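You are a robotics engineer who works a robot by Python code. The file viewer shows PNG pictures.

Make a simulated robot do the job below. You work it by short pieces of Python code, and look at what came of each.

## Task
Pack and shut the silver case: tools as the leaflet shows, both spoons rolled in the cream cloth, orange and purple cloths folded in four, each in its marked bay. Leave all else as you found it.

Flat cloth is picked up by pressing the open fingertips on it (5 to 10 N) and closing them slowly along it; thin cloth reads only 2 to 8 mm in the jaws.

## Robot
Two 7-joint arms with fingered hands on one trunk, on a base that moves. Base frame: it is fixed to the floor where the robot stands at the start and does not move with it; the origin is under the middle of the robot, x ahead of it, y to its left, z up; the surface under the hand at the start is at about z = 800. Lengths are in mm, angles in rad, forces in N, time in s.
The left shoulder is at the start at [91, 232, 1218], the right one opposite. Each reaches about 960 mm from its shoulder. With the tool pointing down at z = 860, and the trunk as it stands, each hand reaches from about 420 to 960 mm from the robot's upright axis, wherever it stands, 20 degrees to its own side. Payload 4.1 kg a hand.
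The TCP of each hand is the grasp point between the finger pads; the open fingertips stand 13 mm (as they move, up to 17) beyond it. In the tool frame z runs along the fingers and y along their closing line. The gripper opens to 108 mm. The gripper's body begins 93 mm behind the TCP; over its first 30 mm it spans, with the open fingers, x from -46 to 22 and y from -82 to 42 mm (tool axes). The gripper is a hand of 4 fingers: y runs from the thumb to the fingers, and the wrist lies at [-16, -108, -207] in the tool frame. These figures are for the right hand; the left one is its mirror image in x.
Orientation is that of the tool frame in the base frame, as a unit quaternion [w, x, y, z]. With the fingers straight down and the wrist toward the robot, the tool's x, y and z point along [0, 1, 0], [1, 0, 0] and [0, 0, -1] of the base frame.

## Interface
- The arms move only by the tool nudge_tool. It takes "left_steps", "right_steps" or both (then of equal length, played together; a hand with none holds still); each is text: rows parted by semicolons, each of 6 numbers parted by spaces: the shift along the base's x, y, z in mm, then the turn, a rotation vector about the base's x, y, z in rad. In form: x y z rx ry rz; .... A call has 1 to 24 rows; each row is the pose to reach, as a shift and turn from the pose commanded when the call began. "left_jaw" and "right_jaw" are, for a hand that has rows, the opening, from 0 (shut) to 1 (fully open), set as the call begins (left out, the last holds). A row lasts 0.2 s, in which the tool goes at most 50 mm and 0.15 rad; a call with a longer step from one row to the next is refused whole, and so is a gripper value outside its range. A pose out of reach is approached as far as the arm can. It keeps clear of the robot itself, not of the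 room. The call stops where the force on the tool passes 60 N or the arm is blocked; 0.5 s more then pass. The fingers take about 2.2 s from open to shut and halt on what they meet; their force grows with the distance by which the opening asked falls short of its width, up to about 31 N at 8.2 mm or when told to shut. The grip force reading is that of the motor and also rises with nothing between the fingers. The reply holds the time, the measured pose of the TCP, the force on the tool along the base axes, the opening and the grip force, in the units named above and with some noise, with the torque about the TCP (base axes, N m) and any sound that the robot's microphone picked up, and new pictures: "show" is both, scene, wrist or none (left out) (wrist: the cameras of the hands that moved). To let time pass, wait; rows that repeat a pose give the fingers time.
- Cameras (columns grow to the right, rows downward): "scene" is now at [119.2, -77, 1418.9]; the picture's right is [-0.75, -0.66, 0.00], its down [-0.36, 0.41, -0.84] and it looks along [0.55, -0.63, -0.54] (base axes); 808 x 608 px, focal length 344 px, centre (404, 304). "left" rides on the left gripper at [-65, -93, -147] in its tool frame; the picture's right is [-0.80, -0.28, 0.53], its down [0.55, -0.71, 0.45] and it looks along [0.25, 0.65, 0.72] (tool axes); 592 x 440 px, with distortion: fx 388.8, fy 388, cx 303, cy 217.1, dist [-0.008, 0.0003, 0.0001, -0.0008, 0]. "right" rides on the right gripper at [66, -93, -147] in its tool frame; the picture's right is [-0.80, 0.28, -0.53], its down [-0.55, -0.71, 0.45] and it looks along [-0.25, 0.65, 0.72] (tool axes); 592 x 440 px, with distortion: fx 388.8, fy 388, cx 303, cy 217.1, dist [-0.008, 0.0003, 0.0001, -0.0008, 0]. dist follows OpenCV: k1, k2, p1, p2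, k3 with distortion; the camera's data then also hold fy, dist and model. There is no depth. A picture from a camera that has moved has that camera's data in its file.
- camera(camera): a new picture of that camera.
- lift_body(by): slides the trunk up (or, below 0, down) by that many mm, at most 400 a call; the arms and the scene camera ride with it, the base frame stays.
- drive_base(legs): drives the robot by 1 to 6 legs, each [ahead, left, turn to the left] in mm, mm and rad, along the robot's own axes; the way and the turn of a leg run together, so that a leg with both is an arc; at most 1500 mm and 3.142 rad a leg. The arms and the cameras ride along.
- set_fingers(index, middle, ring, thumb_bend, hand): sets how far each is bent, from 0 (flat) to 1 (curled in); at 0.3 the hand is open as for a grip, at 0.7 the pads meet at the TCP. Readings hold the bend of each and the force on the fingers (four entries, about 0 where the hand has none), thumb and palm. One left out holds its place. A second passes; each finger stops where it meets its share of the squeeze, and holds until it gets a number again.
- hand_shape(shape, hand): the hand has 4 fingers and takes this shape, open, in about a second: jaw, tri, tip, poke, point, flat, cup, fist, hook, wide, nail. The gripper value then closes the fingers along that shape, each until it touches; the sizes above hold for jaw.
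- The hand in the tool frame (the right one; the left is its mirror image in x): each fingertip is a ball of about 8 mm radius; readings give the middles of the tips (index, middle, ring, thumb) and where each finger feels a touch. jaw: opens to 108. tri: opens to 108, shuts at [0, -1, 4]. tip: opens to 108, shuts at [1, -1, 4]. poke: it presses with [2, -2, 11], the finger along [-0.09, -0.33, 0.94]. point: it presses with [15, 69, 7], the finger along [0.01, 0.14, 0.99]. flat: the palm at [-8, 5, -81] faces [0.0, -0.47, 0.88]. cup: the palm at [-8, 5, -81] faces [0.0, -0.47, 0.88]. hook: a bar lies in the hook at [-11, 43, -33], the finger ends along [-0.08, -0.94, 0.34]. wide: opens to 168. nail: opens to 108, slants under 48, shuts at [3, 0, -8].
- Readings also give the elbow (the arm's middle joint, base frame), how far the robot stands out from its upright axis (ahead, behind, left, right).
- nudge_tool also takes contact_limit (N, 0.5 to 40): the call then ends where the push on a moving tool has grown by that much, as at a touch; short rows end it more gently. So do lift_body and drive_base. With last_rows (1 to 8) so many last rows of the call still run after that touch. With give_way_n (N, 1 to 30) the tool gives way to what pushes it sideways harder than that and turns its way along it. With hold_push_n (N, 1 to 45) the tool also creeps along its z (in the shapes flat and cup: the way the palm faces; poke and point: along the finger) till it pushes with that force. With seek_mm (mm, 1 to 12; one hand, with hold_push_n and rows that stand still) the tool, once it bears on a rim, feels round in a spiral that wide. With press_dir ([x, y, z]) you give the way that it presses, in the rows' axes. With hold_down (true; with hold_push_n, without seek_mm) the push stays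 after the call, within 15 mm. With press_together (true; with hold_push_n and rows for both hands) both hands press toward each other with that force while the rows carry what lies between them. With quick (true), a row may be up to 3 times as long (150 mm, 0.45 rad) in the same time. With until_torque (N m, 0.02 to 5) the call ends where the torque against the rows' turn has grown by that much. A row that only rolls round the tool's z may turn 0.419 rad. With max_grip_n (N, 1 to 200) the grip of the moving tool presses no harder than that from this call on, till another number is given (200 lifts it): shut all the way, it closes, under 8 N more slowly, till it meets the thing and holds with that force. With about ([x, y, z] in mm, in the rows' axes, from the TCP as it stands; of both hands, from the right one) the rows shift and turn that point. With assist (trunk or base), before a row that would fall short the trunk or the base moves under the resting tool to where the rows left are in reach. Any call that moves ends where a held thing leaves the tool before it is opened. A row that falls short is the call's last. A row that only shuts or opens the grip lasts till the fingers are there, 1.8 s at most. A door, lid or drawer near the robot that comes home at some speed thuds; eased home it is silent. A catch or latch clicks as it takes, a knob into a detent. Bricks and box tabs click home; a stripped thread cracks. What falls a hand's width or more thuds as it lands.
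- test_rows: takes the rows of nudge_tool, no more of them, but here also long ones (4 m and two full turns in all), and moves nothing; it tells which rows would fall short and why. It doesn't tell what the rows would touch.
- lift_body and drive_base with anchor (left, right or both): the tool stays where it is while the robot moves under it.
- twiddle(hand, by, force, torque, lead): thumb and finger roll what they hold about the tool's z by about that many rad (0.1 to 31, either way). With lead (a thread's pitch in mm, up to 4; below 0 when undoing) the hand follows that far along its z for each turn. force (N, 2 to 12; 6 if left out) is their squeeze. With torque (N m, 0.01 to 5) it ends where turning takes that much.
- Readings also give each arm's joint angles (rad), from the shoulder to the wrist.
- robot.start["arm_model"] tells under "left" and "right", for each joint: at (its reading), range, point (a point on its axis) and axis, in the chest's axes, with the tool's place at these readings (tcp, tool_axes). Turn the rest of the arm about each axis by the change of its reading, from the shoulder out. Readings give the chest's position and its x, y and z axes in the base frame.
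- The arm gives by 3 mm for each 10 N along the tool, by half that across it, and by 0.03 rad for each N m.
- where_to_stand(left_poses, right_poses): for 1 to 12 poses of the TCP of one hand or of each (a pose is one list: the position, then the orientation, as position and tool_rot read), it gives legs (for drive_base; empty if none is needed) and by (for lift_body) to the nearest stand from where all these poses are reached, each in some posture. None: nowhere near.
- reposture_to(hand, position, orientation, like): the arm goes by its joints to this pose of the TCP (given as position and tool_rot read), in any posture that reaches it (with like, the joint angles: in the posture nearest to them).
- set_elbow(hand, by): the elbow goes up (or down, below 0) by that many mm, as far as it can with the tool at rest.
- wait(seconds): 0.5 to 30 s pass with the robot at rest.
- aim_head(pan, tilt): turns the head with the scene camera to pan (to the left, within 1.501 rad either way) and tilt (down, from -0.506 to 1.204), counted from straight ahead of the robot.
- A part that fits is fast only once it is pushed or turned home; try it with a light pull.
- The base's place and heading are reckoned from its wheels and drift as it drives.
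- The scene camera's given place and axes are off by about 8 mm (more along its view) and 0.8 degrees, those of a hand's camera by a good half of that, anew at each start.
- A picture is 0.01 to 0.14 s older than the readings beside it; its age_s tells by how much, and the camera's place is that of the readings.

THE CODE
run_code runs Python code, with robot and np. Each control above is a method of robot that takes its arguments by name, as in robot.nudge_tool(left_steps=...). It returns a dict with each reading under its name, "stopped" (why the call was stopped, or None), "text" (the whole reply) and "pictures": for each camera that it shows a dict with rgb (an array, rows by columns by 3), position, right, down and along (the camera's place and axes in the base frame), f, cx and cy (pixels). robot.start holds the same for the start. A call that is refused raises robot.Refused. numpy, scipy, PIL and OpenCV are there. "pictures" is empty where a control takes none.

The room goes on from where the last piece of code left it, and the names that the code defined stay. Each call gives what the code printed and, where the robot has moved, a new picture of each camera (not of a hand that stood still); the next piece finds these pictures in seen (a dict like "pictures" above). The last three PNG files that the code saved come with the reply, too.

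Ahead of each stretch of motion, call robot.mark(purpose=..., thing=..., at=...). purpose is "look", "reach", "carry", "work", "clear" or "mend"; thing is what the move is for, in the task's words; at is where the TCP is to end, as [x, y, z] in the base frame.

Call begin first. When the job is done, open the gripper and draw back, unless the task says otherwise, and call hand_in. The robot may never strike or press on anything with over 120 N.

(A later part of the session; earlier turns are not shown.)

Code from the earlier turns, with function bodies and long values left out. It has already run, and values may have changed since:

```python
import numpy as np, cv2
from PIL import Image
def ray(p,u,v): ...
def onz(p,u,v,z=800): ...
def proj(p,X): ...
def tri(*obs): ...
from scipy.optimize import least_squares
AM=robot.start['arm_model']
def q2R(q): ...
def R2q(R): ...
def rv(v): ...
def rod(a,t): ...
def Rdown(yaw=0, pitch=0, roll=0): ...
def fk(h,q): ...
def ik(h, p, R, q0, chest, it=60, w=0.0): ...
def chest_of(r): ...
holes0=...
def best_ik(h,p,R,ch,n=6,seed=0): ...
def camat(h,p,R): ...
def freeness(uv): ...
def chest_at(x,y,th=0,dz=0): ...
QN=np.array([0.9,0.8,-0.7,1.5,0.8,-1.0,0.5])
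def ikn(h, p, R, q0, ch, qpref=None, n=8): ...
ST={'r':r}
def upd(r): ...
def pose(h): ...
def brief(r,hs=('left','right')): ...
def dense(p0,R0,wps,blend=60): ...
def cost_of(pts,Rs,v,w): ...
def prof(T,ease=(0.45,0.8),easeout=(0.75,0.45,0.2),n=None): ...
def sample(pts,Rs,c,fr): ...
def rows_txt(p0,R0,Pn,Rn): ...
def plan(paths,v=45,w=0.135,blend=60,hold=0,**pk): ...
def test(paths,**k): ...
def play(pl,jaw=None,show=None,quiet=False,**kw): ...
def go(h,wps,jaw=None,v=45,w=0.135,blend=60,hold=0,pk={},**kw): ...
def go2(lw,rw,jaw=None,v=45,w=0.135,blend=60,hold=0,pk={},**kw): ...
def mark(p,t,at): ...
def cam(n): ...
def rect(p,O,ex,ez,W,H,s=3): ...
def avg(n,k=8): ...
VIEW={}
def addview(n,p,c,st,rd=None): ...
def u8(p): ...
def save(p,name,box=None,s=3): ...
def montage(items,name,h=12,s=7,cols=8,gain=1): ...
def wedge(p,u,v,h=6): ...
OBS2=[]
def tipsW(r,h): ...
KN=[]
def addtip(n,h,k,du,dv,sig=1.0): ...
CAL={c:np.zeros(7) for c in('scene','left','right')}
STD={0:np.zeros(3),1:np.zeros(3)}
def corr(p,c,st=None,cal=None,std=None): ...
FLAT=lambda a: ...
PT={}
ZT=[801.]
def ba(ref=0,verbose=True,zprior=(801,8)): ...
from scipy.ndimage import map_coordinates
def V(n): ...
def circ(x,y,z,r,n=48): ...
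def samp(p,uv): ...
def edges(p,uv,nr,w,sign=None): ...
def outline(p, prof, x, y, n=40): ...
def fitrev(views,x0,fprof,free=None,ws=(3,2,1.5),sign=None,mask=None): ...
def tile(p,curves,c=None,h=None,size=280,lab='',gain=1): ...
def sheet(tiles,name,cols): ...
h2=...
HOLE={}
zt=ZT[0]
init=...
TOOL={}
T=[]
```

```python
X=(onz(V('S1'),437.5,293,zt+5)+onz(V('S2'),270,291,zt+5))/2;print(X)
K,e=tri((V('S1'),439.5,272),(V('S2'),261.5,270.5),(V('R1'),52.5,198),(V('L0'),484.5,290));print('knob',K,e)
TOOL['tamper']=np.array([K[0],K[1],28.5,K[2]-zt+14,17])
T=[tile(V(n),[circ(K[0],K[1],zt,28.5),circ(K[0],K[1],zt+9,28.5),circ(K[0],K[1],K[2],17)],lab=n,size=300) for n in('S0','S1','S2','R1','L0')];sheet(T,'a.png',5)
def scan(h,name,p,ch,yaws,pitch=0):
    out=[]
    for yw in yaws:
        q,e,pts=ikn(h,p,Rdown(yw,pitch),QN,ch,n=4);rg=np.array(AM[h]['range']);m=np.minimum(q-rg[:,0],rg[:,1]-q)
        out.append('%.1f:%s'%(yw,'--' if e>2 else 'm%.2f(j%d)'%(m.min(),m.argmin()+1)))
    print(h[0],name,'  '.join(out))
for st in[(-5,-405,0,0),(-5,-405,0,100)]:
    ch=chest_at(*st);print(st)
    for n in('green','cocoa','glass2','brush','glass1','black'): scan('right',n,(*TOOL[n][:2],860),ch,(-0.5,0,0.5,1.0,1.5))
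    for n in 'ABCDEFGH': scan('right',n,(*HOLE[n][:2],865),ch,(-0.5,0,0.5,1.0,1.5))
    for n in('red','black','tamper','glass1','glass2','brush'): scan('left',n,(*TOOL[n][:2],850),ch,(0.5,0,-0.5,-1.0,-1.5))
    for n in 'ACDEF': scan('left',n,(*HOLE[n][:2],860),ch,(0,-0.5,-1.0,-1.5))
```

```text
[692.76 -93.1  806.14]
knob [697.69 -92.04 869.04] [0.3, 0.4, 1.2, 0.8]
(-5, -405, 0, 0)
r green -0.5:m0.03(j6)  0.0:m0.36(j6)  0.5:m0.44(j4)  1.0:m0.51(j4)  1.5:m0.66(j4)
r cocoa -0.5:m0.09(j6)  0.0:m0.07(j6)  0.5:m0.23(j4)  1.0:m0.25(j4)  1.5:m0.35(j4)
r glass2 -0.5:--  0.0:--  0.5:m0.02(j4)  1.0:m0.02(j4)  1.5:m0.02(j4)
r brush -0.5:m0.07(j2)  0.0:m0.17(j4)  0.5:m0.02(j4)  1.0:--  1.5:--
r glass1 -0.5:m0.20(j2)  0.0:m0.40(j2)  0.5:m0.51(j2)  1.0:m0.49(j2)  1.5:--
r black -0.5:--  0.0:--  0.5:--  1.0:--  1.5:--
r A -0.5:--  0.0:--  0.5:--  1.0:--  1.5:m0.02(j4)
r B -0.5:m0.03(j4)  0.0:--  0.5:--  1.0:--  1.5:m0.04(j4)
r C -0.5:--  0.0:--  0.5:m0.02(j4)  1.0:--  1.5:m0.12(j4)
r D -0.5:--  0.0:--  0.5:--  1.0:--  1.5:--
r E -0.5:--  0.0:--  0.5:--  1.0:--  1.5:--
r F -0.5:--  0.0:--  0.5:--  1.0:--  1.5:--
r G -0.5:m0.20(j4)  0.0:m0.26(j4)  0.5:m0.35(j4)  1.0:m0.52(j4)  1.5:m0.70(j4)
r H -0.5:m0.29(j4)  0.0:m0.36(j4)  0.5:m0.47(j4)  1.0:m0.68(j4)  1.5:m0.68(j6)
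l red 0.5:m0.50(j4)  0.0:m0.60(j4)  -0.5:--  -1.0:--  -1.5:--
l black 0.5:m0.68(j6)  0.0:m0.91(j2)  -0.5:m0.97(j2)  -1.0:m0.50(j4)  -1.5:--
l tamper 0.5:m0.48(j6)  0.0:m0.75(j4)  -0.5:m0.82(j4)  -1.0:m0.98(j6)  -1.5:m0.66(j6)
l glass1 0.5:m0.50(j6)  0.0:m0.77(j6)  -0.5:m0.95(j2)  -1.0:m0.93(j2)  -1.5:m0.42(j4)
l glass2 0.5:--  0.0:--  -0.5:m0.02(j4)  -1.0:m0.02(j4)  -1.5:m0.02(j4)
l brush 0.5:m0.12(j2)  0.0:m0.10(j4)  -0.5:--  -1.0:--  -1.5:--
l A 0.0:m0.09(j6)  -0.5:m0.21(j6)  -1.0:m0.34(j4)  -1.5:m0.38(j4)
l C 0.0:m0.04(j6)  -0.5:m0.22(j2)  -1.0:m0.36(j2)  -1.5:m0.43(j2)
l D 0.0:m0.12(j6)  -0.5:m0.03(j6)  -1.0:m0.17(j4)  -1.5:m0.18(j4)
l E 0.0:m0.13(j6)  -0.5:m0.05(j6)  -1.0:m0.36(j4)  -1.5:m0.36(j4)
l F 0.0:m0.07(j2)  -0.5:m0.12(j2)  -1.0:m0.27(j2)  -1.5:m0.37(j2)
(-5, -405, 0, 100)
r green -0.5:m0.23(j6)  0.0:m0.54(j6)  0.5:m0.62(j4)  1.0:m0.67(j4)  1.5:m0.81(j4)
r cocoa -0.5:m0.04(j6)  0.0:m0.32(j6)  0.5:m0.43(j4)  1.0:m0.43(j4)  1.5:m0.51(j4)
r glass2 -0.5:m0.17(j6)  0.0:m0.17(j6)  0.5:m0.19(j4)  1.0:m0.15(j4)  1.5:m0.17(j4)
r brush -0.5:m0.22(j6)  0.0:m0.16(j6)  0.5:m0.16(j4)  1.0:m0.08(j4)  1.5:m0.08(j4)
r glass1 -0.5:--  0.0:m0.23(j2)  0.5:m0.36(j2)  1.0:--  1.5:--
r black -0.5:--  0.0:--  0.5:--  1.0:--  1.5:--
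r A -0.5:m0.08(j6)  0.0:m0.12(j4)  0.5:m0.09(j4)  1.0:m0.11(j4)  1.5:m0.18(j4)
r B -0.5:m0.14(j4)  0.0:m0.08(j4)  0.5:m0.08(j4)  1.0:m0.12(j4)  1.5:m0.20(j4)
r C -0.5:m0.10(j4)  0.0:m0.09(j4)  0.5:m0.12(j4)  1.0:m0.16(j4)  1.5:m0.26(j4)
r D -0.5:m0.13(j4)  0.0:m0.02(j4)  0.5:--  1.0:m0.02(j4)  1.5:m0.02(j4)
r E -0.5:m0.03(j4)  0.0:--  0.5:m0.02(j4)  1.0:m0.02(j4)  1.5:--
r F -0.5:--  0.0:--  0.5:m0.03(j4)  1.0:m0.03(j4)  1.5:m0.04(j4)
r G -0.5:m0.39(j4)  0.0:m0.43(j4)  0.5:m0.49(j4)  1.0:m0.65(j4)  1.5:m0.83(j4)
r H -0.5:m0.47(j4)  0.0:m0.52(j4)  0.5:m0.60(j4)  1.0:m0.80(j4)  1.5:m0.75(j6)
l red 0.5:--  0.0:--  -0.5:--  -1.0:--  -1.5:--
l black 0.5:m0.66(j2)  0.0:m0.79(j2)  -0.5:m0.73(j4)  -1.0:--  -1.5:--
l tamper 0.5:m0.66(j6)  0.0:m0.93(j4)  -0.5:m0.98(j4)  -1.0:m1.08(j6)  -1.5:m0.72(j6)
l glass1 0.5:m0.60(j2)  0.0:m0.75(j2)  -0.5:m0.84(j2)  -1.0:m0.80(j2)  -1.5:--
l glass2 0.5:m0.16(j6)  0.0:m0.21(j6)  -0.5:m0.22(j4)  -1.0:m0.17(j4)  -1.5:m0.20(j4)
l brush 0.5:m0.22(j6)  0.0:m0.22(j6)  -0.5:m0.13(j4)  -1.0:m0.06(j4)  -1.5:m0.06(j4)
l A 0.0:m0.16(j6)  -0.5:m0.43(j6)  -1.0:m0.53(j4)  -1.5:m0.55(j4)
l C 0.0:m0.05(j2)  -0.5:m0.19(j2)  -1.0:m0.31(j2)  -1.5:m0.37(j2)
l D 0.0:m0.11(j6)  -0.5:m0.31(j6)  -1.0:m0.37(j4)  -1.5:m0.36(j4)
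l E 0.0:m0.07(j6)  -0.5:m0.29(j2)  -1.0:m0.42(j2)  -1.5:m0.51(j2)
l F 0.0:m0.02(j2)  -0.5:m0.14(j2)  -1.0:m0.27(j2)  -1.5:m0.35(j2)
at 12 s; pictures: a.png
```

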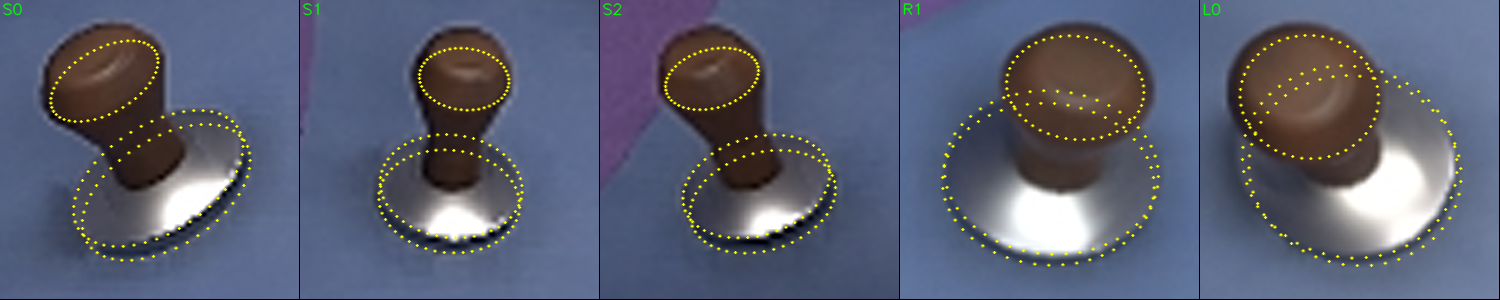

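```python
st=(-80,-200,-0.45,0);ch=chest_at(*st)
for n in('green','cocoa','glass2','brush'): scan('right',n,(*TOOL[n][:2],860),ch,(-0.5,0,0.5,1.0))
for n in 'BFGH': scan('right',n,(*HOLE[n][:2],865),ch,(-0.5,0,0.5,1.0))
for n in('red','black','tamper','glass1'): scan('left',n,(*TOOL[n][:2],850),ch,(0.3,0,-0.5,-1.0))
for n in 'ACDE': scan('left',n,(*HOLE[n][:2],860),ch,(0,-0.5,-1.0,-1.5))
ch=chest_of(ST['r']);QL=np.array(ST['r']['left_joint angles'])
pt=np.array([670,-30,1080.]);Rt=Rdown(0.25)
qt,e,pts=ikn('left',pt,Rt,QN,ch);print(qt,e,pts[3])
for s in np.linspace(0,1,9):
    x,R,pts,_=fk('left',QL+(qt-QL)*s);print((x+ch[0]).round(),R[:,2],(pts[3]+ch[0]).round())
test({'right':[((690,-740,1235),Rdown(0.04,-0.25,-0.1)),((560,-640,1220),Rdown(0.45,0,0))]})
```

```text
r green -0.5:m0.55(j6)  0.0:m0.77(j2)  0.5:m0.82(j2)  1.0:m0.76(j2)
r cocoa -0.5:m0.25(j6)  0.0:m0.60(j6)  0.5:m0.64(j4)  1.0:m0.77(j4)
r glass2 -0.5:m0.03(j6)  0.0:m0.19(j4)  0.5:m0.20(j4)  1.0:m0.28(j4)
r brush -0.5:--  0.0:m0.02(j4)  0.5:m0.02(j4)  1.0:m0.07(j4)
r B -0.5:m0.41(j4)  0.0:m0.42(j4)  0.5:m0.52(j4)  1.0:m0.70(j4)
r F -0.5:m0.22(j4)  0.0:m0.27(j4)  0.5:m0.38(j4)  1.0:m0.56(j4)
r G -0.5:m0.92(j6)  0.0:m1.05(j6)  0.5:m0.86(j6)  1.0:--
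r H -0.5:m1.00(j6)  0.0:m0.99(j4)  0.5:--  1.0:--
l red 0.3:m0.76(j4)  0.0:m0.83(j4)  -0.5:m0.71(j4)  -1.0:--
l black 0.3:m0.69(j6)  0.0:m0.84(j6)  -0.5:m1.05(j4)  -1.0:m0.79(j4)
l tamper 0.3:m0.45(j6)  0.0:m0.67(j4)  -0.5:m0.69(j4)  -1.0:m0.81(j4)
l glass1 0.3:m0.56(j6)  0.0:m0.71(j6)  -0.5:m0.97(j6)  -1.0:m1.06(j4)
l A 0.0:m0.02(j6)  -0.5:m0.30(j6)  -1.0:m0.63(j6)  -1.5:m0.73(j4)
l C 0.0:m0.08(j2)  -0.5:m0.25(j2)  -1.0:m0.39(j2)  -1.5:m0.45(j2)
l D 0.0:--  -0.5:m0.11(j6)  -1.0:m0.46(j6)  -1.5:m0.55(j4)
l E 0.0:--  -0.5:m0.23(j6)  -1.0:m0.47(j2)  -1.5:m0.57(j2)
[ 1.07  1.32 -0.86  1.99  1.04 -1.42  1.16] 0.029217301540151418 [ 292.63  158.46 1210.48]
[ 612. -416. 1204.] [ 0.01 -0.   -1.  ] [ 443.  -80. 1341.]
[ 557. -490. 1225.] [-0.25 -0.6  -0.76] [ 439.  -43. 1316.]
[ 530. -522. 1313.] [-0.32 -0.94 -0.14] [ 430.   -8. 1293.]
[ 564. -491. 1414.] [ 0.01 -0.88  0.48] [ 417.   26. 1272.]
[ 648. -405. 1466.] [ 0.56 -0.51  0.65] [ 398.   58. 1253.]
[ 738. -291. 1433.] [ 0.95 -0.09  0.28] [ 376.   87. 1237.]
[ 783. -181. 1330.] [ 0.92  0.16 -0.35] [ 350.  114. 1224.]
[ 759.  -93. 1198.] [ 0.52  0.16 -0.84] [ 322.  138. 1216.]
[ 671.  -31. 1083.] [ 0.01 -0.   -1.  ] [ 293.  158. 1212.]
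9 rows; every row is in reach
at 12 s; pictures: scene
```

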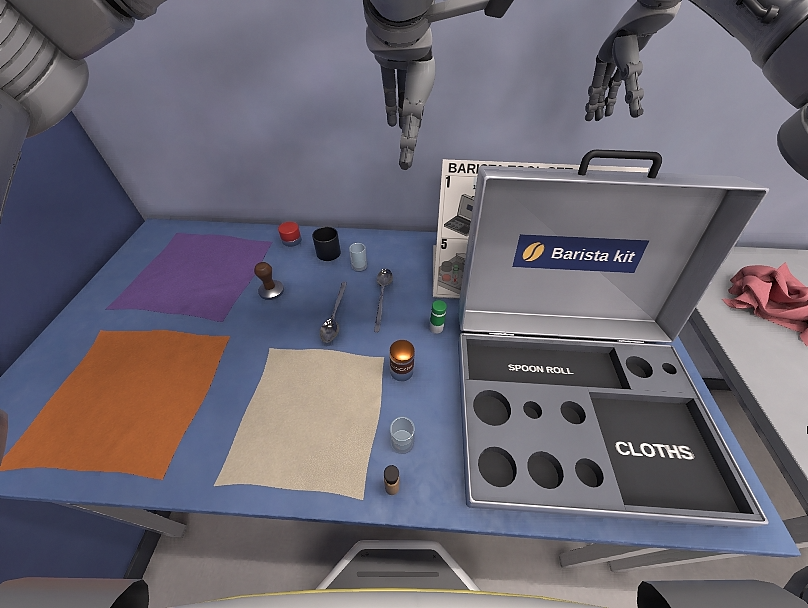

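```python
def top(p,x0,x1,y0,y1,z,s=3,grid=50,name=None,gain=1,marks=()):
    O=np.array([x1,y1,z],float);im=rect(p,O,np.array([0,-1.,0]),np.array([-1.,0,0]),y1-y0,x1-x0,s)
    im=np.ascontiguousarray(np.clip(im*float(gain),0,255).astype(np.uint8))
    if grid:
        for x in range(int(np.ceil(x0/grid))*grid,int(x1)+1,grid):
            cv2.putText(im,str(x),(2,int((x1-x)*s)+4),cv2.FONT_HERSHEY_SIMPLEX,0.45,(255,255,0),1,cv2.LINE_AA)
            for y in range(int(np.ceil(y0/grid))*grid,int(y1)+1,grid):
                cv2.drawMarker(im,(int(round((y1-y)*s)),int(round((x1-x)*s))),(255,255,0),cv2.MARKER_CROSS,7,1)
        for y in range(int(np.ceil(y0/grid))*grid,int(y1)+1,grid): cv2.putText(im,str(y),(int((y1-y)*s)-16,12),cv2.FONT_HERSHEY_SIMPLEX,0.45,(255,255,0),1,cv2.LINE_AA)
    for m in marks: cv2.circle(im,(int(round((y1-m[1])*s)),int(round((x1-m[0])*s))),int((m[2] if len(m)>2 else 2)*s),(255,0,0),1,cv2.LINE_AA)
    if name: Image.fromarray(im).save(name)
    return im
top(V('S3'),200,600,-1000,-480,832.6,3,name='a.png',gain=1.2)
print('lid TL front',tri((V('S2'),480,175),(V('R2'),80,129),(V('L2'),527,196),(V('S1'),738,180.5),(V('S0'),359.5,245)))
print('lid TL back',tri((V('S2'),477,166),(V('R2'),130,98),(V('L2'),473,140),(V('S1'),710,169),(V('S0'),341,243)))
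print('lid TR front',tri((V('S2'),765,187),(V('S0'),472,205)))
print('handle TL',tri((V('S2'),586,152),(V('R2'),277,214)),'TR',tri((V('S2'),655,154),(V('S0'),426,205)))
```

```text
lid TL front (array([ 631.6 , -531.29, 1135.7 ]), [4.0, 3.7, 1.8, 1.2, 2.7])
lid TL back (array([ 694.94, -534.4 , 1121.07]), [0.8, 0.4, 1.1, 0.9, 1.7])
lid TR front (array([ 607.07, -954.58, 1135.98]), [0.1, 0.1])
handle TL (array([ 654.  , -687.15, 1165.59]), [1.2, 1.2]) TR (array([ 655.13, -796.6 , 1161.36]), [0.9, 0.9])
at 12 s; pictures: a.png
```

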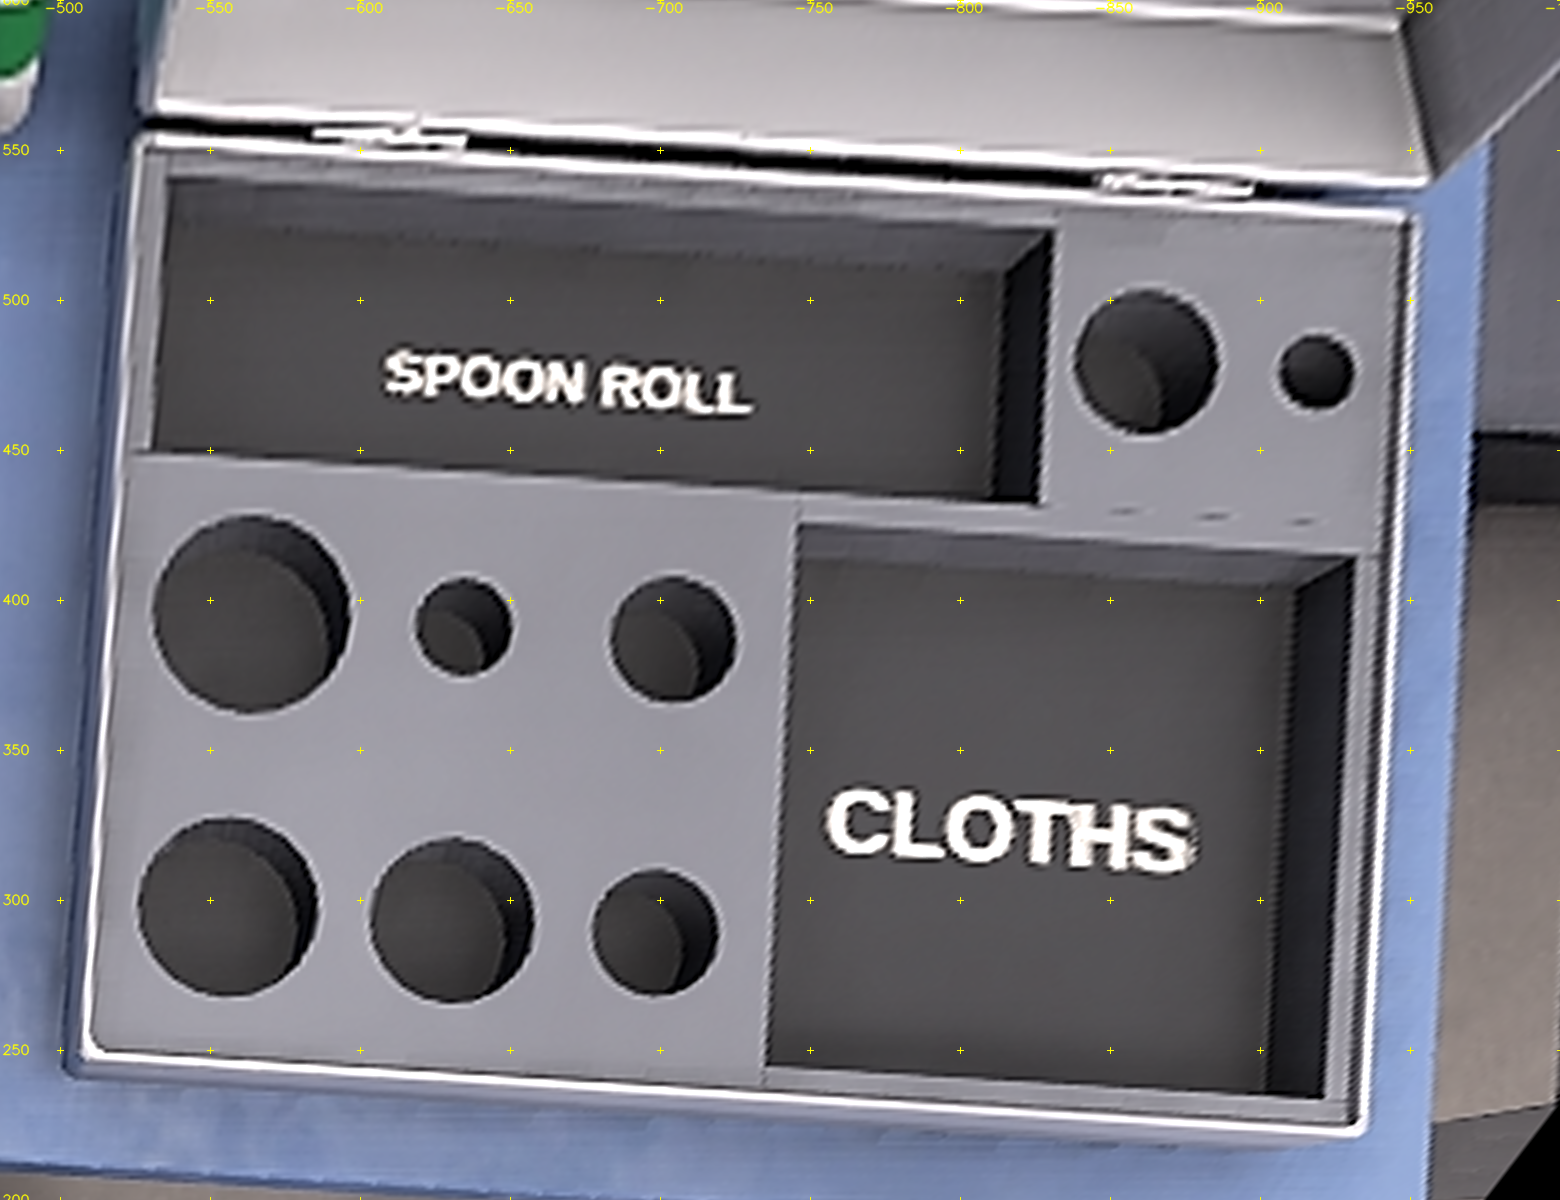

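```python
pt=np.array([660,-90,1080.]);Rt=Rdown(0.3)
qt,e,pts=ikn('left',pt,Rt,QN,chest_of(ST['r']));print(qt,e)
mark("reach","black cup",pt)
r=upd(robot.reposture_to(hand='left',position=list(map(float,pt)),orientation=R2q(Rt),like=[float(x) for x in qt]));brief(r,('left',))
addview('L3',avg('left',3),'left',1,ST['r']);addview('S4',avg('scene',3),'scene',1,ST['r'])
if not r['stopped']:
    mark("clear","leaflet",(530,-680,1215))
    r=go('right',[((735,-750,1250),Rdown(0.04,-0.25,-0.1)),((590,-710,1265),Rdown(0.25,0,0)),((520,-690,1215),Rdown(0.45,0,0))])
if not r['stopped']:
    mark("reach","black cup",(656,-206,1080))
    r=upd(robot.drive_base(legs=[[-30,215,-0.45]]));brief(r);print(r['robot x, y, heading'],r['chest position'])
```

```text
[ 1.15  1.24 -0.93  2.07  1.01 -1.54  1.35] 0.07574388669154014
t 16.8 stopped None {}
  left [659.8, -89.1, 1079.9] [0.0, 0.593, 0.805, 0.0] F [-1.0, 0.9, 0.9] gap 107.9 grip 0.0 ff [0.1, 0.0, 0.0, 0.1, 0.0, 0.1] 
     q [1.129, 1.23, -0.894, 2.08, 1.0, -1.567, 1.342] elb [322.1, 139.8, 1206.6]
t 19.9 stopped None {}
  right [519.9, -689.3, 1215.6] [0.002, 0.532, 0.847, 0.0] F [0.4, 0.6, -0.2] gap 107.8 grip 0.1 ff [0.0, 0.1, 0.0, 0.0, 0.0, 0.0] 
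     q [1.422, 1.653, -0.843, 2.306, 1.726, -1.23, 0.661] elb [196.5, -990.6, 1323.1]
  >> right joints allow a turn about the tool's z of: [2.793, -3.491]
t 22.1 stopped None {}
  left [748.7, -199.3, 1081.1] [-0.001, 0.76, 0.65, 0.001] F [0.2, 0.2, -0.1] gap 107.9 grip 0.1 ff [0.0, 0.0, 0.0, 0.1, 0.0, 0.1] 
     q [1.127, 1.227, -0.895, 2.073, 0.997, -1.562, 1.339] elb [544.6, 151.3, 1205.1]
  right [360.2, -676.1, 1215.5] [0.002, 0.71, 0.705, 0.0] F [1.3, 0.6, 0.1] gap 107.8 grip 0.0 ff [0.0, 0.1, 0.0, 0.0, 0.0, 0.0] 
     q [1.422, 1.653, -0.843, 2.306, 1.724, -1.23, 0.661] elb [-61.7, -804.6, 1323.3]
[15.0, -194.7, -0.461] [19.8, -191.2, 1191.6]
at 22 s; pictures: scene, right, left
```

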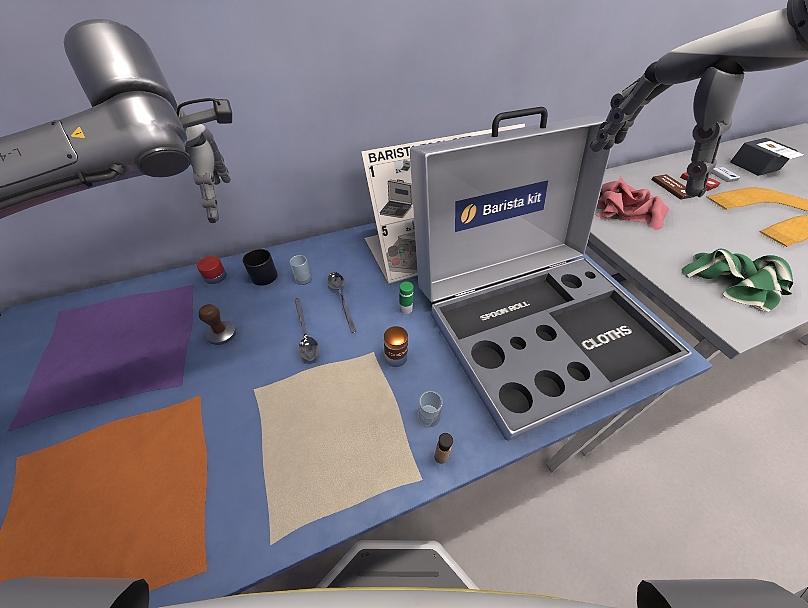

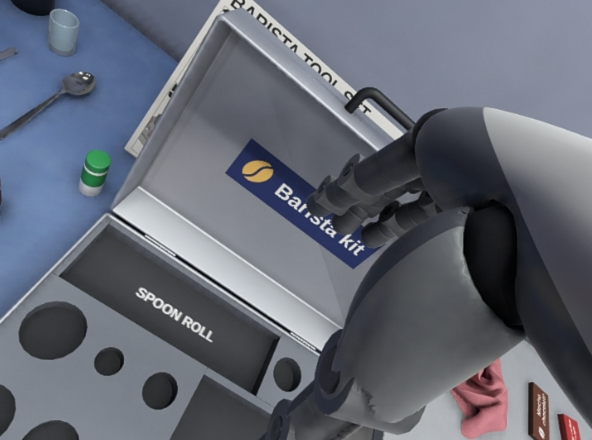

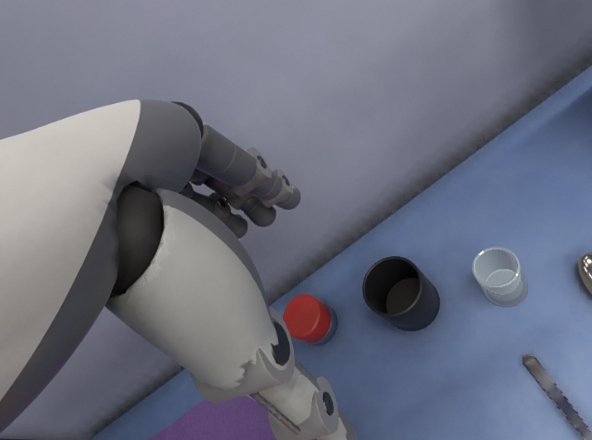

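```python
STD[2]=STD[1].copy()
addview('S5',avg('scene',4),'scene',2,ST['r']);addview('R5',avg('right',4),'right',2,ST['r']);addview('L5',avg('left',4),'left',2,ST['r'])
def autoc(n,names,h=7):
    it=[]
    for a in names:
        p=V(n);u,v=proj(p,PT[a]);H,W=p['rgb'].shape[:2]
        if not(5<u<W-5 and 5<v<H-5): continue
        uu,vv=wedge(p,u,v,h+2);uu,vv=wedge(p,uu,vv,h-1)
        OBS2[:]=[o for o in OBS2 if o[:2]!=(a,n)]+[(a,n,uu,vv)];it.append((a+' '+n,p,(uu,vv)))
    return it
def autoh(n,ks):
    it=[]
    for k in ks:
        p=V(n);x,e=fitrev([p],HOLE[k],lambda a:[(a[2],a[3])],free=[0,1],ws=(6,3,1.5),sign=1);u,v=proj(p,x[:3])
        OBS2[:]=[o for o in OBS2 if o[:2]!=('h'+k,n)]+[('h'+k,n,u,v)];it.append((k+' %s %.2f'%(n,e),p,(u,v)))
    return it
TP=lambda a:[(zt,a[2]),(zt+a[3],a[4])]
def autot(n,ks):
    it=[]
    for k in ks:
        p=V(n);x,e=fitrev([p],TOOL[k],TP,free=[0,1],ws=(6,3,1.5));u,v=proj(p,[x[0],x[1],zt+x[3]/2])
        OBS2[:]=[o for o in OBS2 if o[:2]!=('t_'+k,n)]+[('t_'+k,n,u,v)];it.append((k+' %s %.2f'%(n,e),p,(u,v)))
    return it
it=autoc('S5',['cBL','cBR','cFL','cFR','oBR','oBL','pBR','pFR','pFL','leafTL','labTL','labBL','labTR','labBR'])+autoc('R5',['labTL','labBL','labBR','leafBL'])
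for n in('S0','S2','S3','S5'): i2=autoh(n,'ABCDEFGH')
it+=i2+autoh('R5','ABC')
for n,ks in dict(S0=['red','black','green','cocoa','brush'],S1=['red','black','green','cocoa','brush'],S2=['red','black','green','cocoa','brush'],R0=['black','green','cocoa'],R1=['red','black'],L0=['red','black'],L2=['green']).items(): autot(n,ks)
it+=autot('S5',['red','black','green','cocoa','brush'])+autot('L5',['black'])+autot('R5',['green'])
montage(it,'a.png',h=14,s=5,cols=10)
ba()
save(VIEW['L3']['p'],'b.png',None,1.5)
ch=(chest_of(ST['r'])[0]+[0,0,100],chest_of(ST['r'])[1])
for n in('green','cocoa','glass2','brush'): scan('right',n,(*TOOL[n][:2],860),ch,(-0.5,0,0.5,1.0))
for n in 'BFGH': scan('right',n,(*HOLE[n][:2],865),ch,(-0.5,0,0.5,1.0))
for n in('red','black','tamper','glass1','green'): scan('left',n,(*TOOL[n][:2],850),ch,(0.3,0,-0.5,-1.0))
for n in 'ABCDE': scan('left',n,(*HOLE[n][:2],860),ch,(0,-0.5,-1.0,-1.5))
```

```text
scene [  3.42  -4.62 -15.71  -0.57   9.53  -8.44  -2.03] +- [0.93 1.28 1.58 1.81 1.46 1.55 2.2 ]
left [ 1.27  2.36  1.05 -2.25  2.08 -6.52  0.14] +- [0.89 1.11 1.65 3.63 2.58 2.31 1.94]
right [-0.25 -1.39  9.68 -1.96  5.89 -4.1  -0.01] +- [1.07 0.92 1.63 2.44 2.89 1.87 1.93]
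{0: array([0., 0., 0.]), 1: array([1.8 , 4.69, 0.43]), 2: array([1.81, 3.93, 3.05])} ztable 801.2645968057274 1.9801680228703675
rms 0.3687996979110573 [('pFL S1', array([-3.4,  0.8]))]
{'L0': array([-0.7,  1.1, -0.1]), 'L2': array([ 0.1, -1.1, -0.1]), 'L5': array([ 0.6, -0.4, -0.1]), 'R0': array([ 0.3, -0.1,  0.1]), 'R1': array([ 0.3, -0. ,  0.2]), 'R2': array([-1.6, -0.2, -0.8]), 'R5': array([0.5, 0.5, 0.4]), 'S0': array([-0.3,  0. ,  0.3]), 'S1': array([ 0.3, -0.1,  0.2]), 'S1b': array([0.3, 0.1, 0.1]), 'S2': array([ 0. ,  0.2, -0.1]), 'S3': array([-0.1, -0.2, -0.3]), 'S5': array([-0.3,  0. , -0.3])}
r green -0.5:m0.56(j6)  0.0:m0.84(j2)  0.5:m0.88(j4)  1.0:m0.92(j2)
r cocoa -0.5:m0.32(j6)  0.0:m0.50(j4)  0.5:m0.50(j4)  1.0:m0.58(j4)
r glass2 -0.5:m0.23(j6)  0.0:m0.17(j4)  0.5:m0.15(j4)  1.0:m0.20(j4)
r brush -0.5:m0.16(j4)  0.0:m0.06(j4)  0.5:m0.02(j4)  1.0:m0.04(j4)
r B -0.5:m0.36(j4)  0.0:m0.37(j4)  0.5:m0.44(j4)  1.0:m0.58(j4)
r F -0.5:m0.25(j4)  0.0:m0.29(j4)  0.5:m0.36(j4)  1.0:m0.51(j4)
r G -0.5:m1.00(j4)  0.0:m1.09(j4)  0.5:m0.99(j6)  1.0:m0.57(j4)
r H -0.5:m1.15(j6)  0.0:m1.16(j4)  0.5:m0.72(j4)  1.0:--
l red 0.3:m0.78(j6)  0.0:m0.97(j6)  -0.5:m1.20(j4)  -1.0:m0.98(j4)
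l black 0.3:m0.62(j6)  0.0:m0.80(j6)  -0.5:m1.09(j6)  -1.0:m1.21(j6)
l tamper 0.3:m0.44(j6)  0.0:m0.56(j4)  -0.5:m0.56(j4)  -1.0:m0.62(j4)
l glass1 0.3:m0.50(j6)  0.0:m0.67(j6)  -0.5:m0.97(j6)  -1.0:m1.11(j4)
l green 0.3:m0.21(j6)  0.0:m0.34(j6)  -0.5:m0.63(j6)  -1.0:m0.81(j2)
l A 0.0:m0.10(j6)  -0.5:m0.35(j6)  -1.0:m0.53(j2)  -1.5:m0.63(j2)
l B 0.0:m0.08(j2)  -0.5:m0.23(j2)  -1.0:m0.38(j2)  -1.5:m0.48(j2)
l C 0.0:--  -0.5:m0.08(j2)  -1.0:m0.22(j2)  -1.5:m0.30(j2)
l D 0.0:m0.03(j6)  -0.5:m0.22(j6)  -1.0:m0.42(j2)  -1.5:m0.54(j2)
l E 0.0:m0.04(j2)  -0.5:m0.13(j2)  -1.0:m0.28(j2)  -1.5:m0.39(j2)
at 22 s; pictures: a.png, b.png
```

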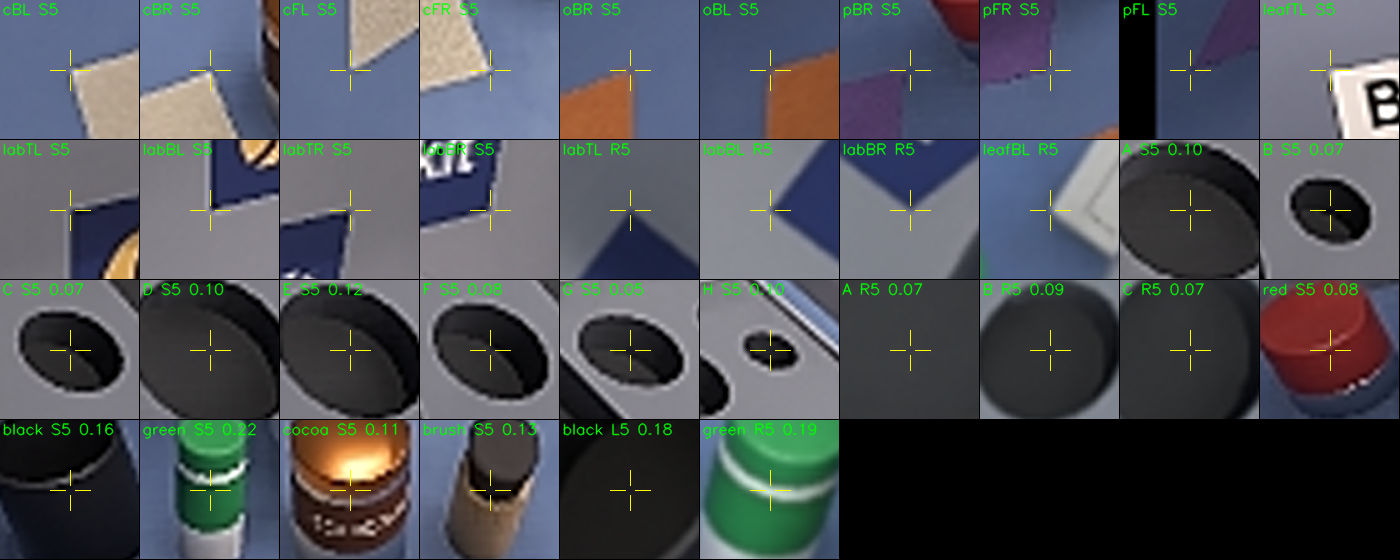

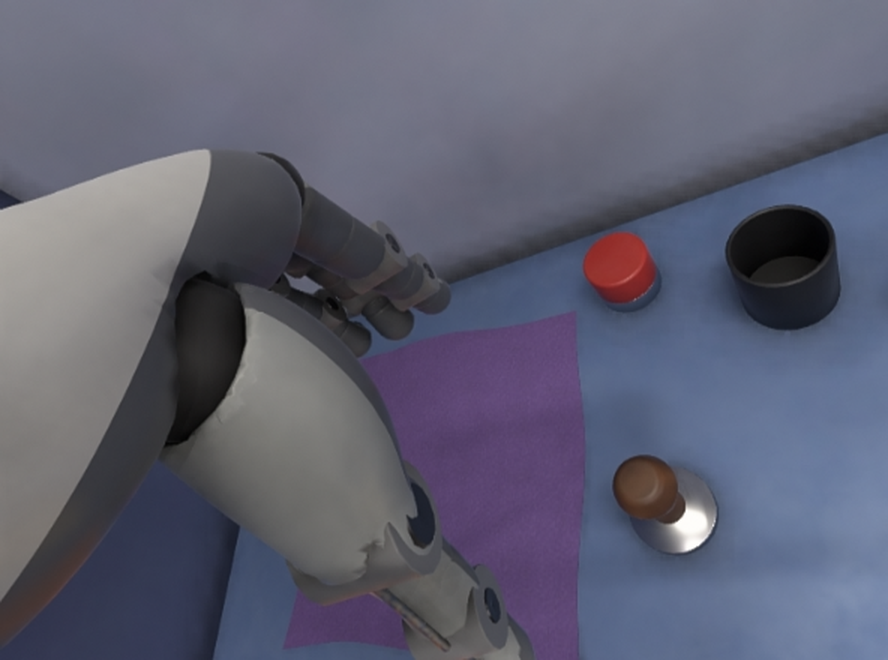

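```python
def rebase(ref):
    d=STD[ref].copy();Rz=rv([0,0,-d[2]/1000]);f=lambda X:Rz@(np.r_[X[0],X[1],0]-[d[0],d[1],0])
    for D in(PT,HOLE,TOOL):
        for k in D: D[k]=np.array(D[k],float);D[k][:2]=f(D[k])[:2]
    for s in STD: STD[s]=np.r_[f(STD[s])[:2],STD[s][2]-d[2]]
    return f
rebase(2);CUR=2;zt=ZT[0]
for k in HOLE: HOLE[k][:3]=PT['h'+k];print(k,HOLE[k])
for k in TOOL:
    if 't_'+k in PT: TOOL[k][:2]=PT['t_'+k][:2];print(k,PT['t_'+k])
    print(k,TOOL[k])
top(V('L5'),650,1050,-450,50,zt,3,name='a.png',gain=1.5)
top(V('S1'),150,1100,-600,550,zt,1.3,name='b.png',gain=1.4,grid=100)
```

```text
A [ 392.59 -569.6   830.8    32.93]
B [ 388.14 -640.37  830.93   16.03]
C [ 383.67 -710.26  831.13   20.93]
D [ 294.67 -561.33  831.29   29.89]
E [ 289.91 -636.15  831.31   27.44]
F [ 285.81 -704.16  831.18   21.  ]
G [ 476.07 -868.53  831.18   23.91]
H [ 472.69 -925.77  830.86   12.49]
red [ 886.51 -105.31  823.31]
red [ 886.51 -105.31   26.05   43.71   25.6 ]
black [ 834.8  -214.02  832.7 ]
black [ 834.8  -214.02   31.65   61.15   31.82]
glass1 [ 787.28 -300.08   20.23   59.75   19.04]
green [ 589.54 -485.98  838.53]
green [ 589.54 -485.98   14.32   76.48   13.85]
cocoa [ 481.26 -410.29  838.89]
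cocoa [ 481.26 -410.29   23.     75.94   22.48]
glass2 [ 341.56 -411.35   20.06   57.05   18.76]
brush [ 271.03 -395.49  840.45]
brush [ 271.03 -395.49   10.95   80.03   10.88]
tamper [695.58 -98.09  28.5   81.9   17.  ]
at 22 s; pictures: a.png, b.png
```

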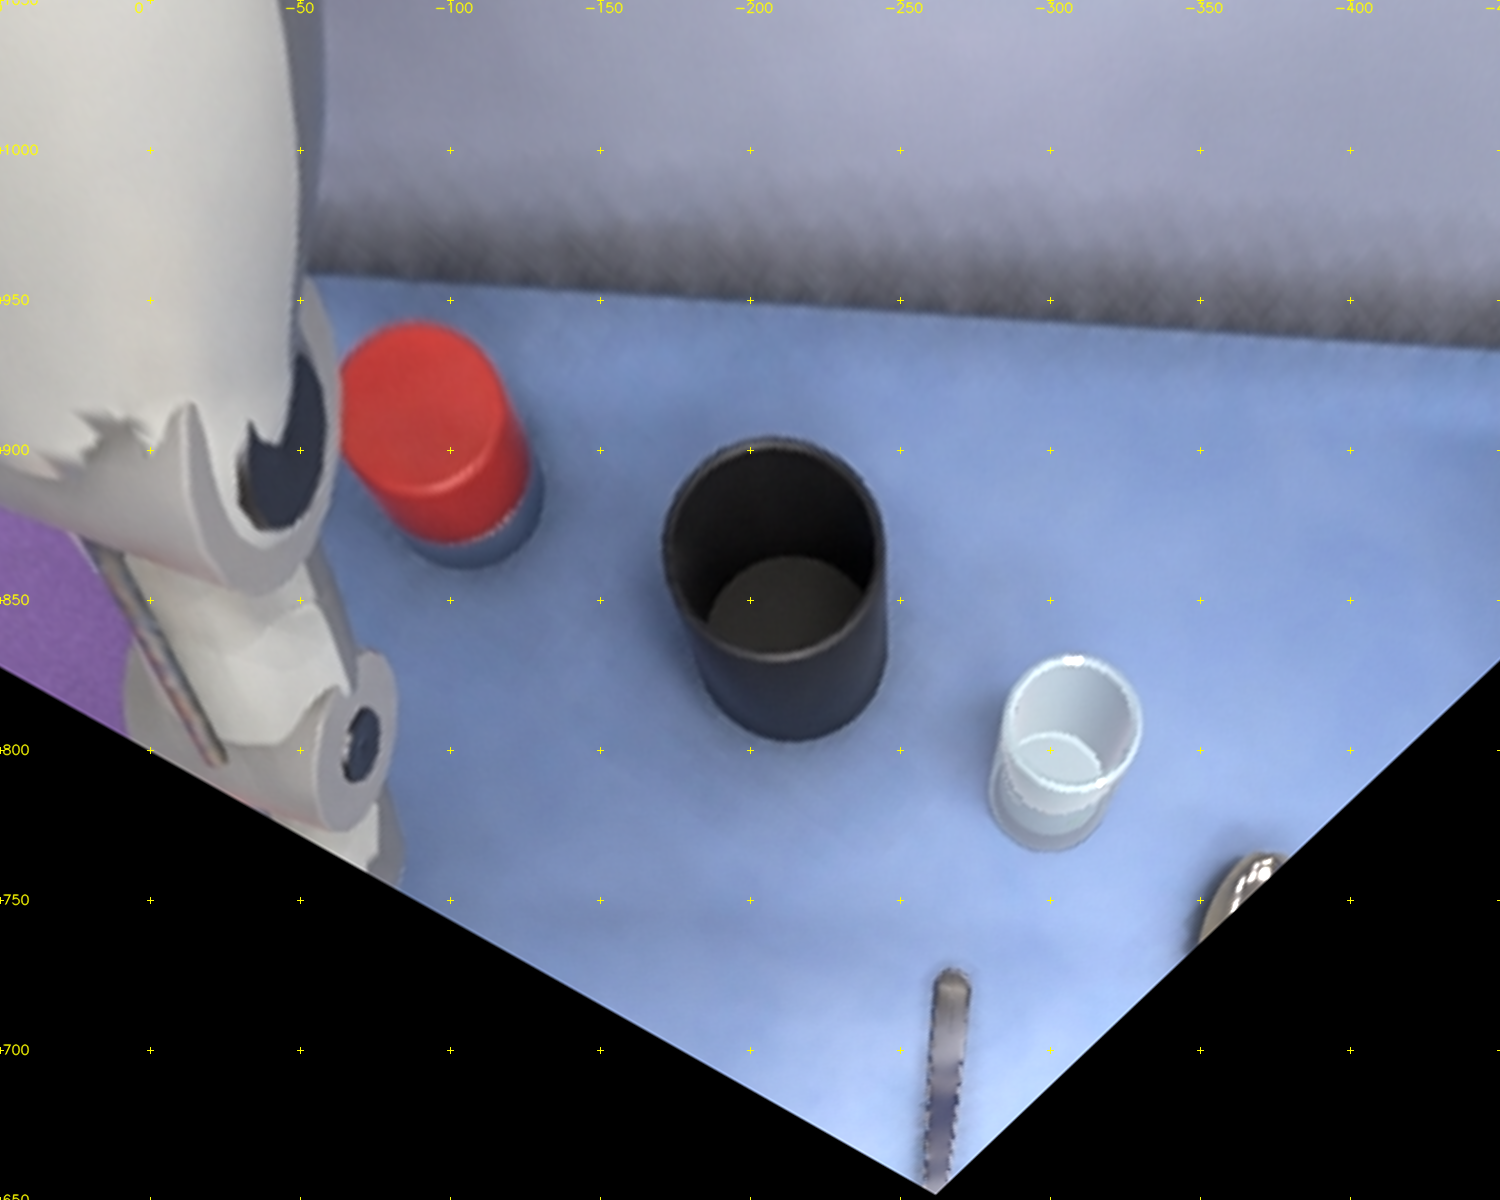

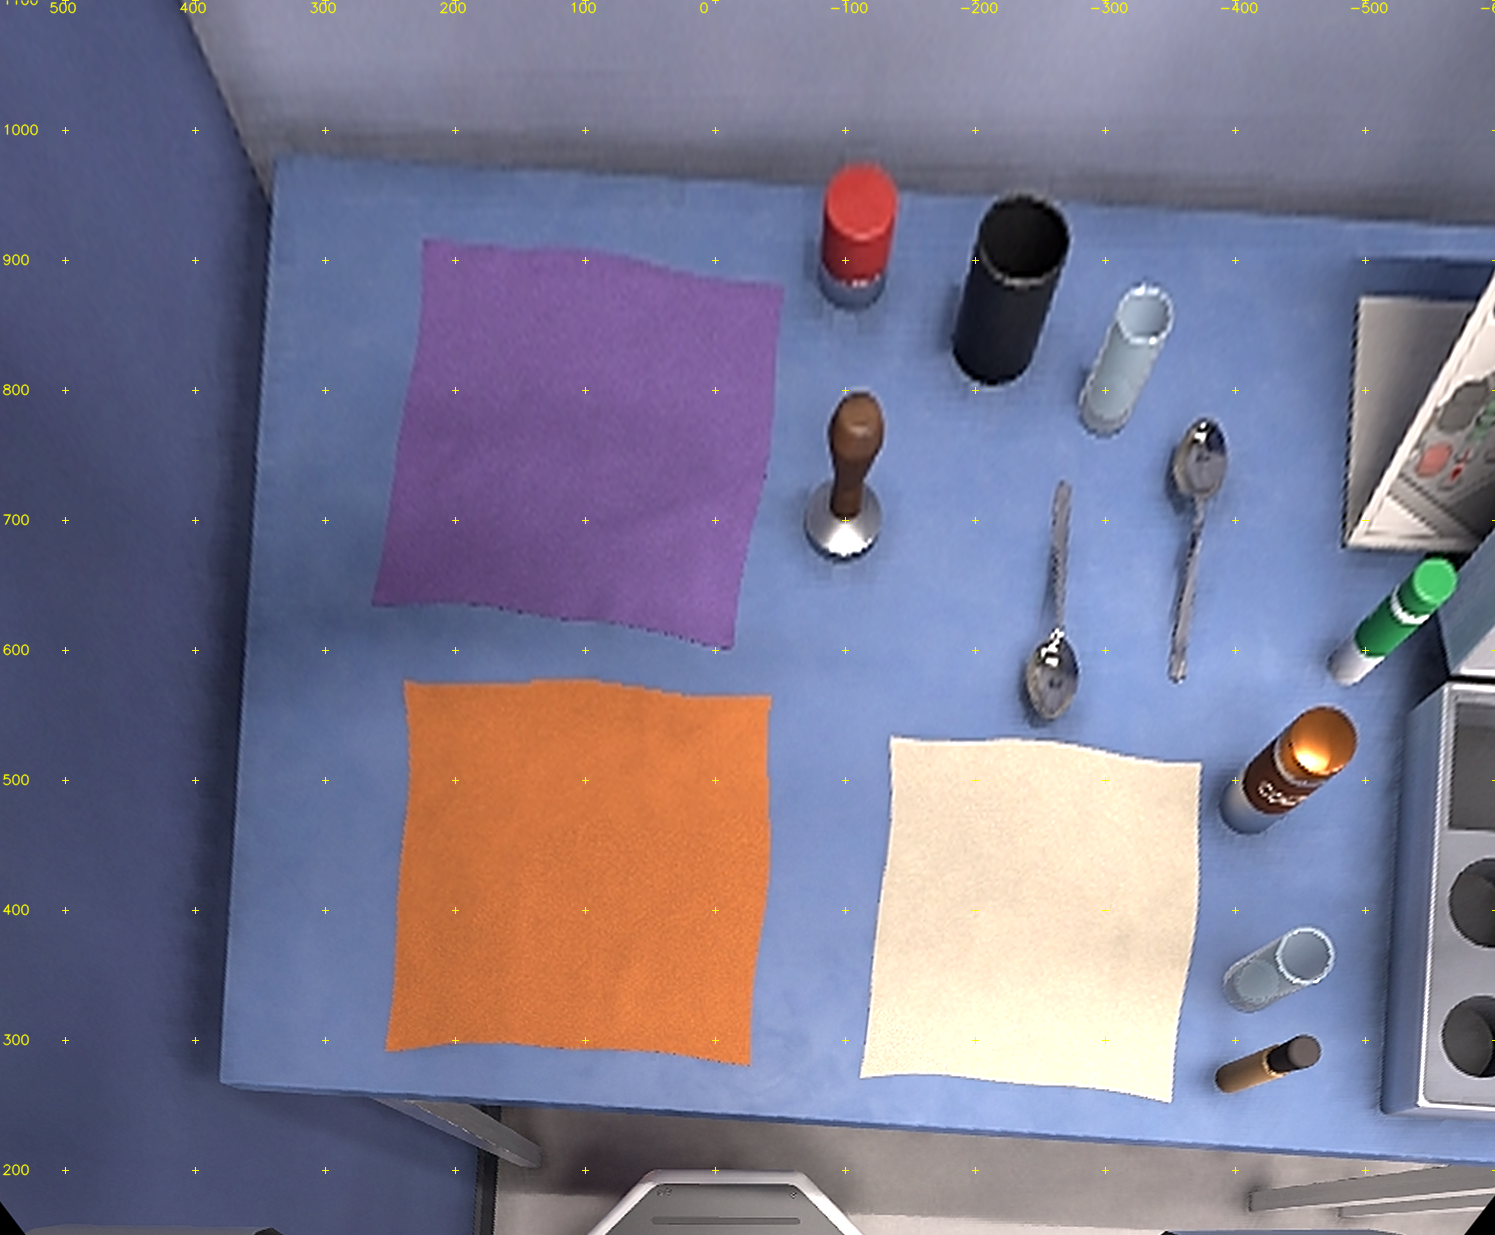

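```python
def vline(*obs):
    A=[];b=[]
    for p,u,v in obs:
        o,d=ray(p,u,v);n=np.array([-d[1],d[0]]);n/=np.linalg.norm(n);A.append(n);b.append(n@o[:2])
    X=np.linalg.lstsq(np.array(A),np.array(b),rcond=None)[0];return X,np.array(A)@X-b
print(vline((V('S1'),207,2),(V('S1'),276,220),(V('S2'),70,113),(V('S2'),141,217)))
print('skirting',onz(V('S1'),265,585,0),onz(V('S1'),277,540,0),onz(V('S1'),257,585,80),onz(V('S1'),270,535,80))
print('back skirting',onz(V('S2'),705,390,0),onz(V('S2'),728,391,0))
for h in('left','right'):
    r=upd(robot.hand_shape(shape='tri',hand=h)) if False else None
pL=np.array([*TOOL['black'][:2],zt+47]);print(pL)
```

```text
(array([996.85, 363.39]), array([ 1.  , -1.02, -0.86,  0.87]))
skirting [173.81 413.8    0.  ] [291.86 404.26   0.  ] [171.42 413.46  80.  ] [296.1  406.35  80.  ]
back skirting [  848.56 -1777.38     0.  ] [  843.98 -1878.47     0.  ]
[ 834.8  -214.02  848.26]
at 22 s; pictures: none, as the robot has not moved
```

```python
g=TOOL['green'];Rg=Rdown(-0.12)
mark("reach","green bottle",(g[0],g[1],865))
r=upd(robot.lift_body(by=110));r=upd(robot.hand_shape(shape='tri',hand='left'));brief(r);print(r['left_fingertips'],r['left_bend'])
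wp=[((g[0]-5,g[1]+25,1010),Rg),((g[0],g[1],915),Rg)]
t=test({'left':wp})
if 'every row' in t['text']:
    r=go('left',wp,jaw=0.5,blend=90);print(r['left_fingertips'],r['left_bend'],r['chest position'])
```

```text
t 24.9 stopped None {}
  left [748.6, -199.8, 1190.7] [-0.001, 0.76, 0.65, 0.001] F [-0.7, 0.4, 0.3] gap 105.7 grip 0.1 ff [0.1, 0.0, 0.0, 0.0, 0.0, 0.0] 
     q [1.124, 1.227, -0.892, 2.075, 0.995, -1.564, 1.337] elb [542.1, 153.6, 1315.2]
  right [358.4, -676.5, 1324.9] [0.002, 0.71, 0.705, 0.0] F [0.0, -0.2, -0.2] gap 107.8 grip 0.0 ff [0.0, 0.0, 0.0, 0.1, 0.1, 0.0] 
     q [1.421, 1.655, -0.843, 2.307, 1.724, -1.227, 0.661] elb [-63.2, -803.9, 1432.9]
[[-10.1, 61.5, 3.8], [9.6, 62.5, 4.2], [27.1, -8.1, -54.4], [7.0, -60.9, 1.7]] [0.3, 0.3, 0.92, 0.31]
13 rows; every row is in reach
t 28.6 stopped None {}
  left [588.8, -484.2, 914.3] [0.0, 0.747, 0.664, 0.001] F [-0.4, 0.8, -0.5] gap 54.6 grip 0.0 ff [0.0, 0.0, 0.1, 0.0, 0.1, 0.0] 
     q [1.065, 0.391, -1.386, 1.682, 0.473, -1.627, 1.864] elb [529.1, -115.3, 1140.6]
  >> left joints allow a turn about the tool's z of: [1.571, -1.396]
[[-8.4, 34.6, 4.9], [10.6, 35.7, 3.4], [26.5, -8.5, -60.0], [3.0, -35.8, 4.0]] [0.5, 0.5, 0.95, 0.5] [19.5, -193.7, 1301.0]
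at 29 s; pictures: scene, right, left
```

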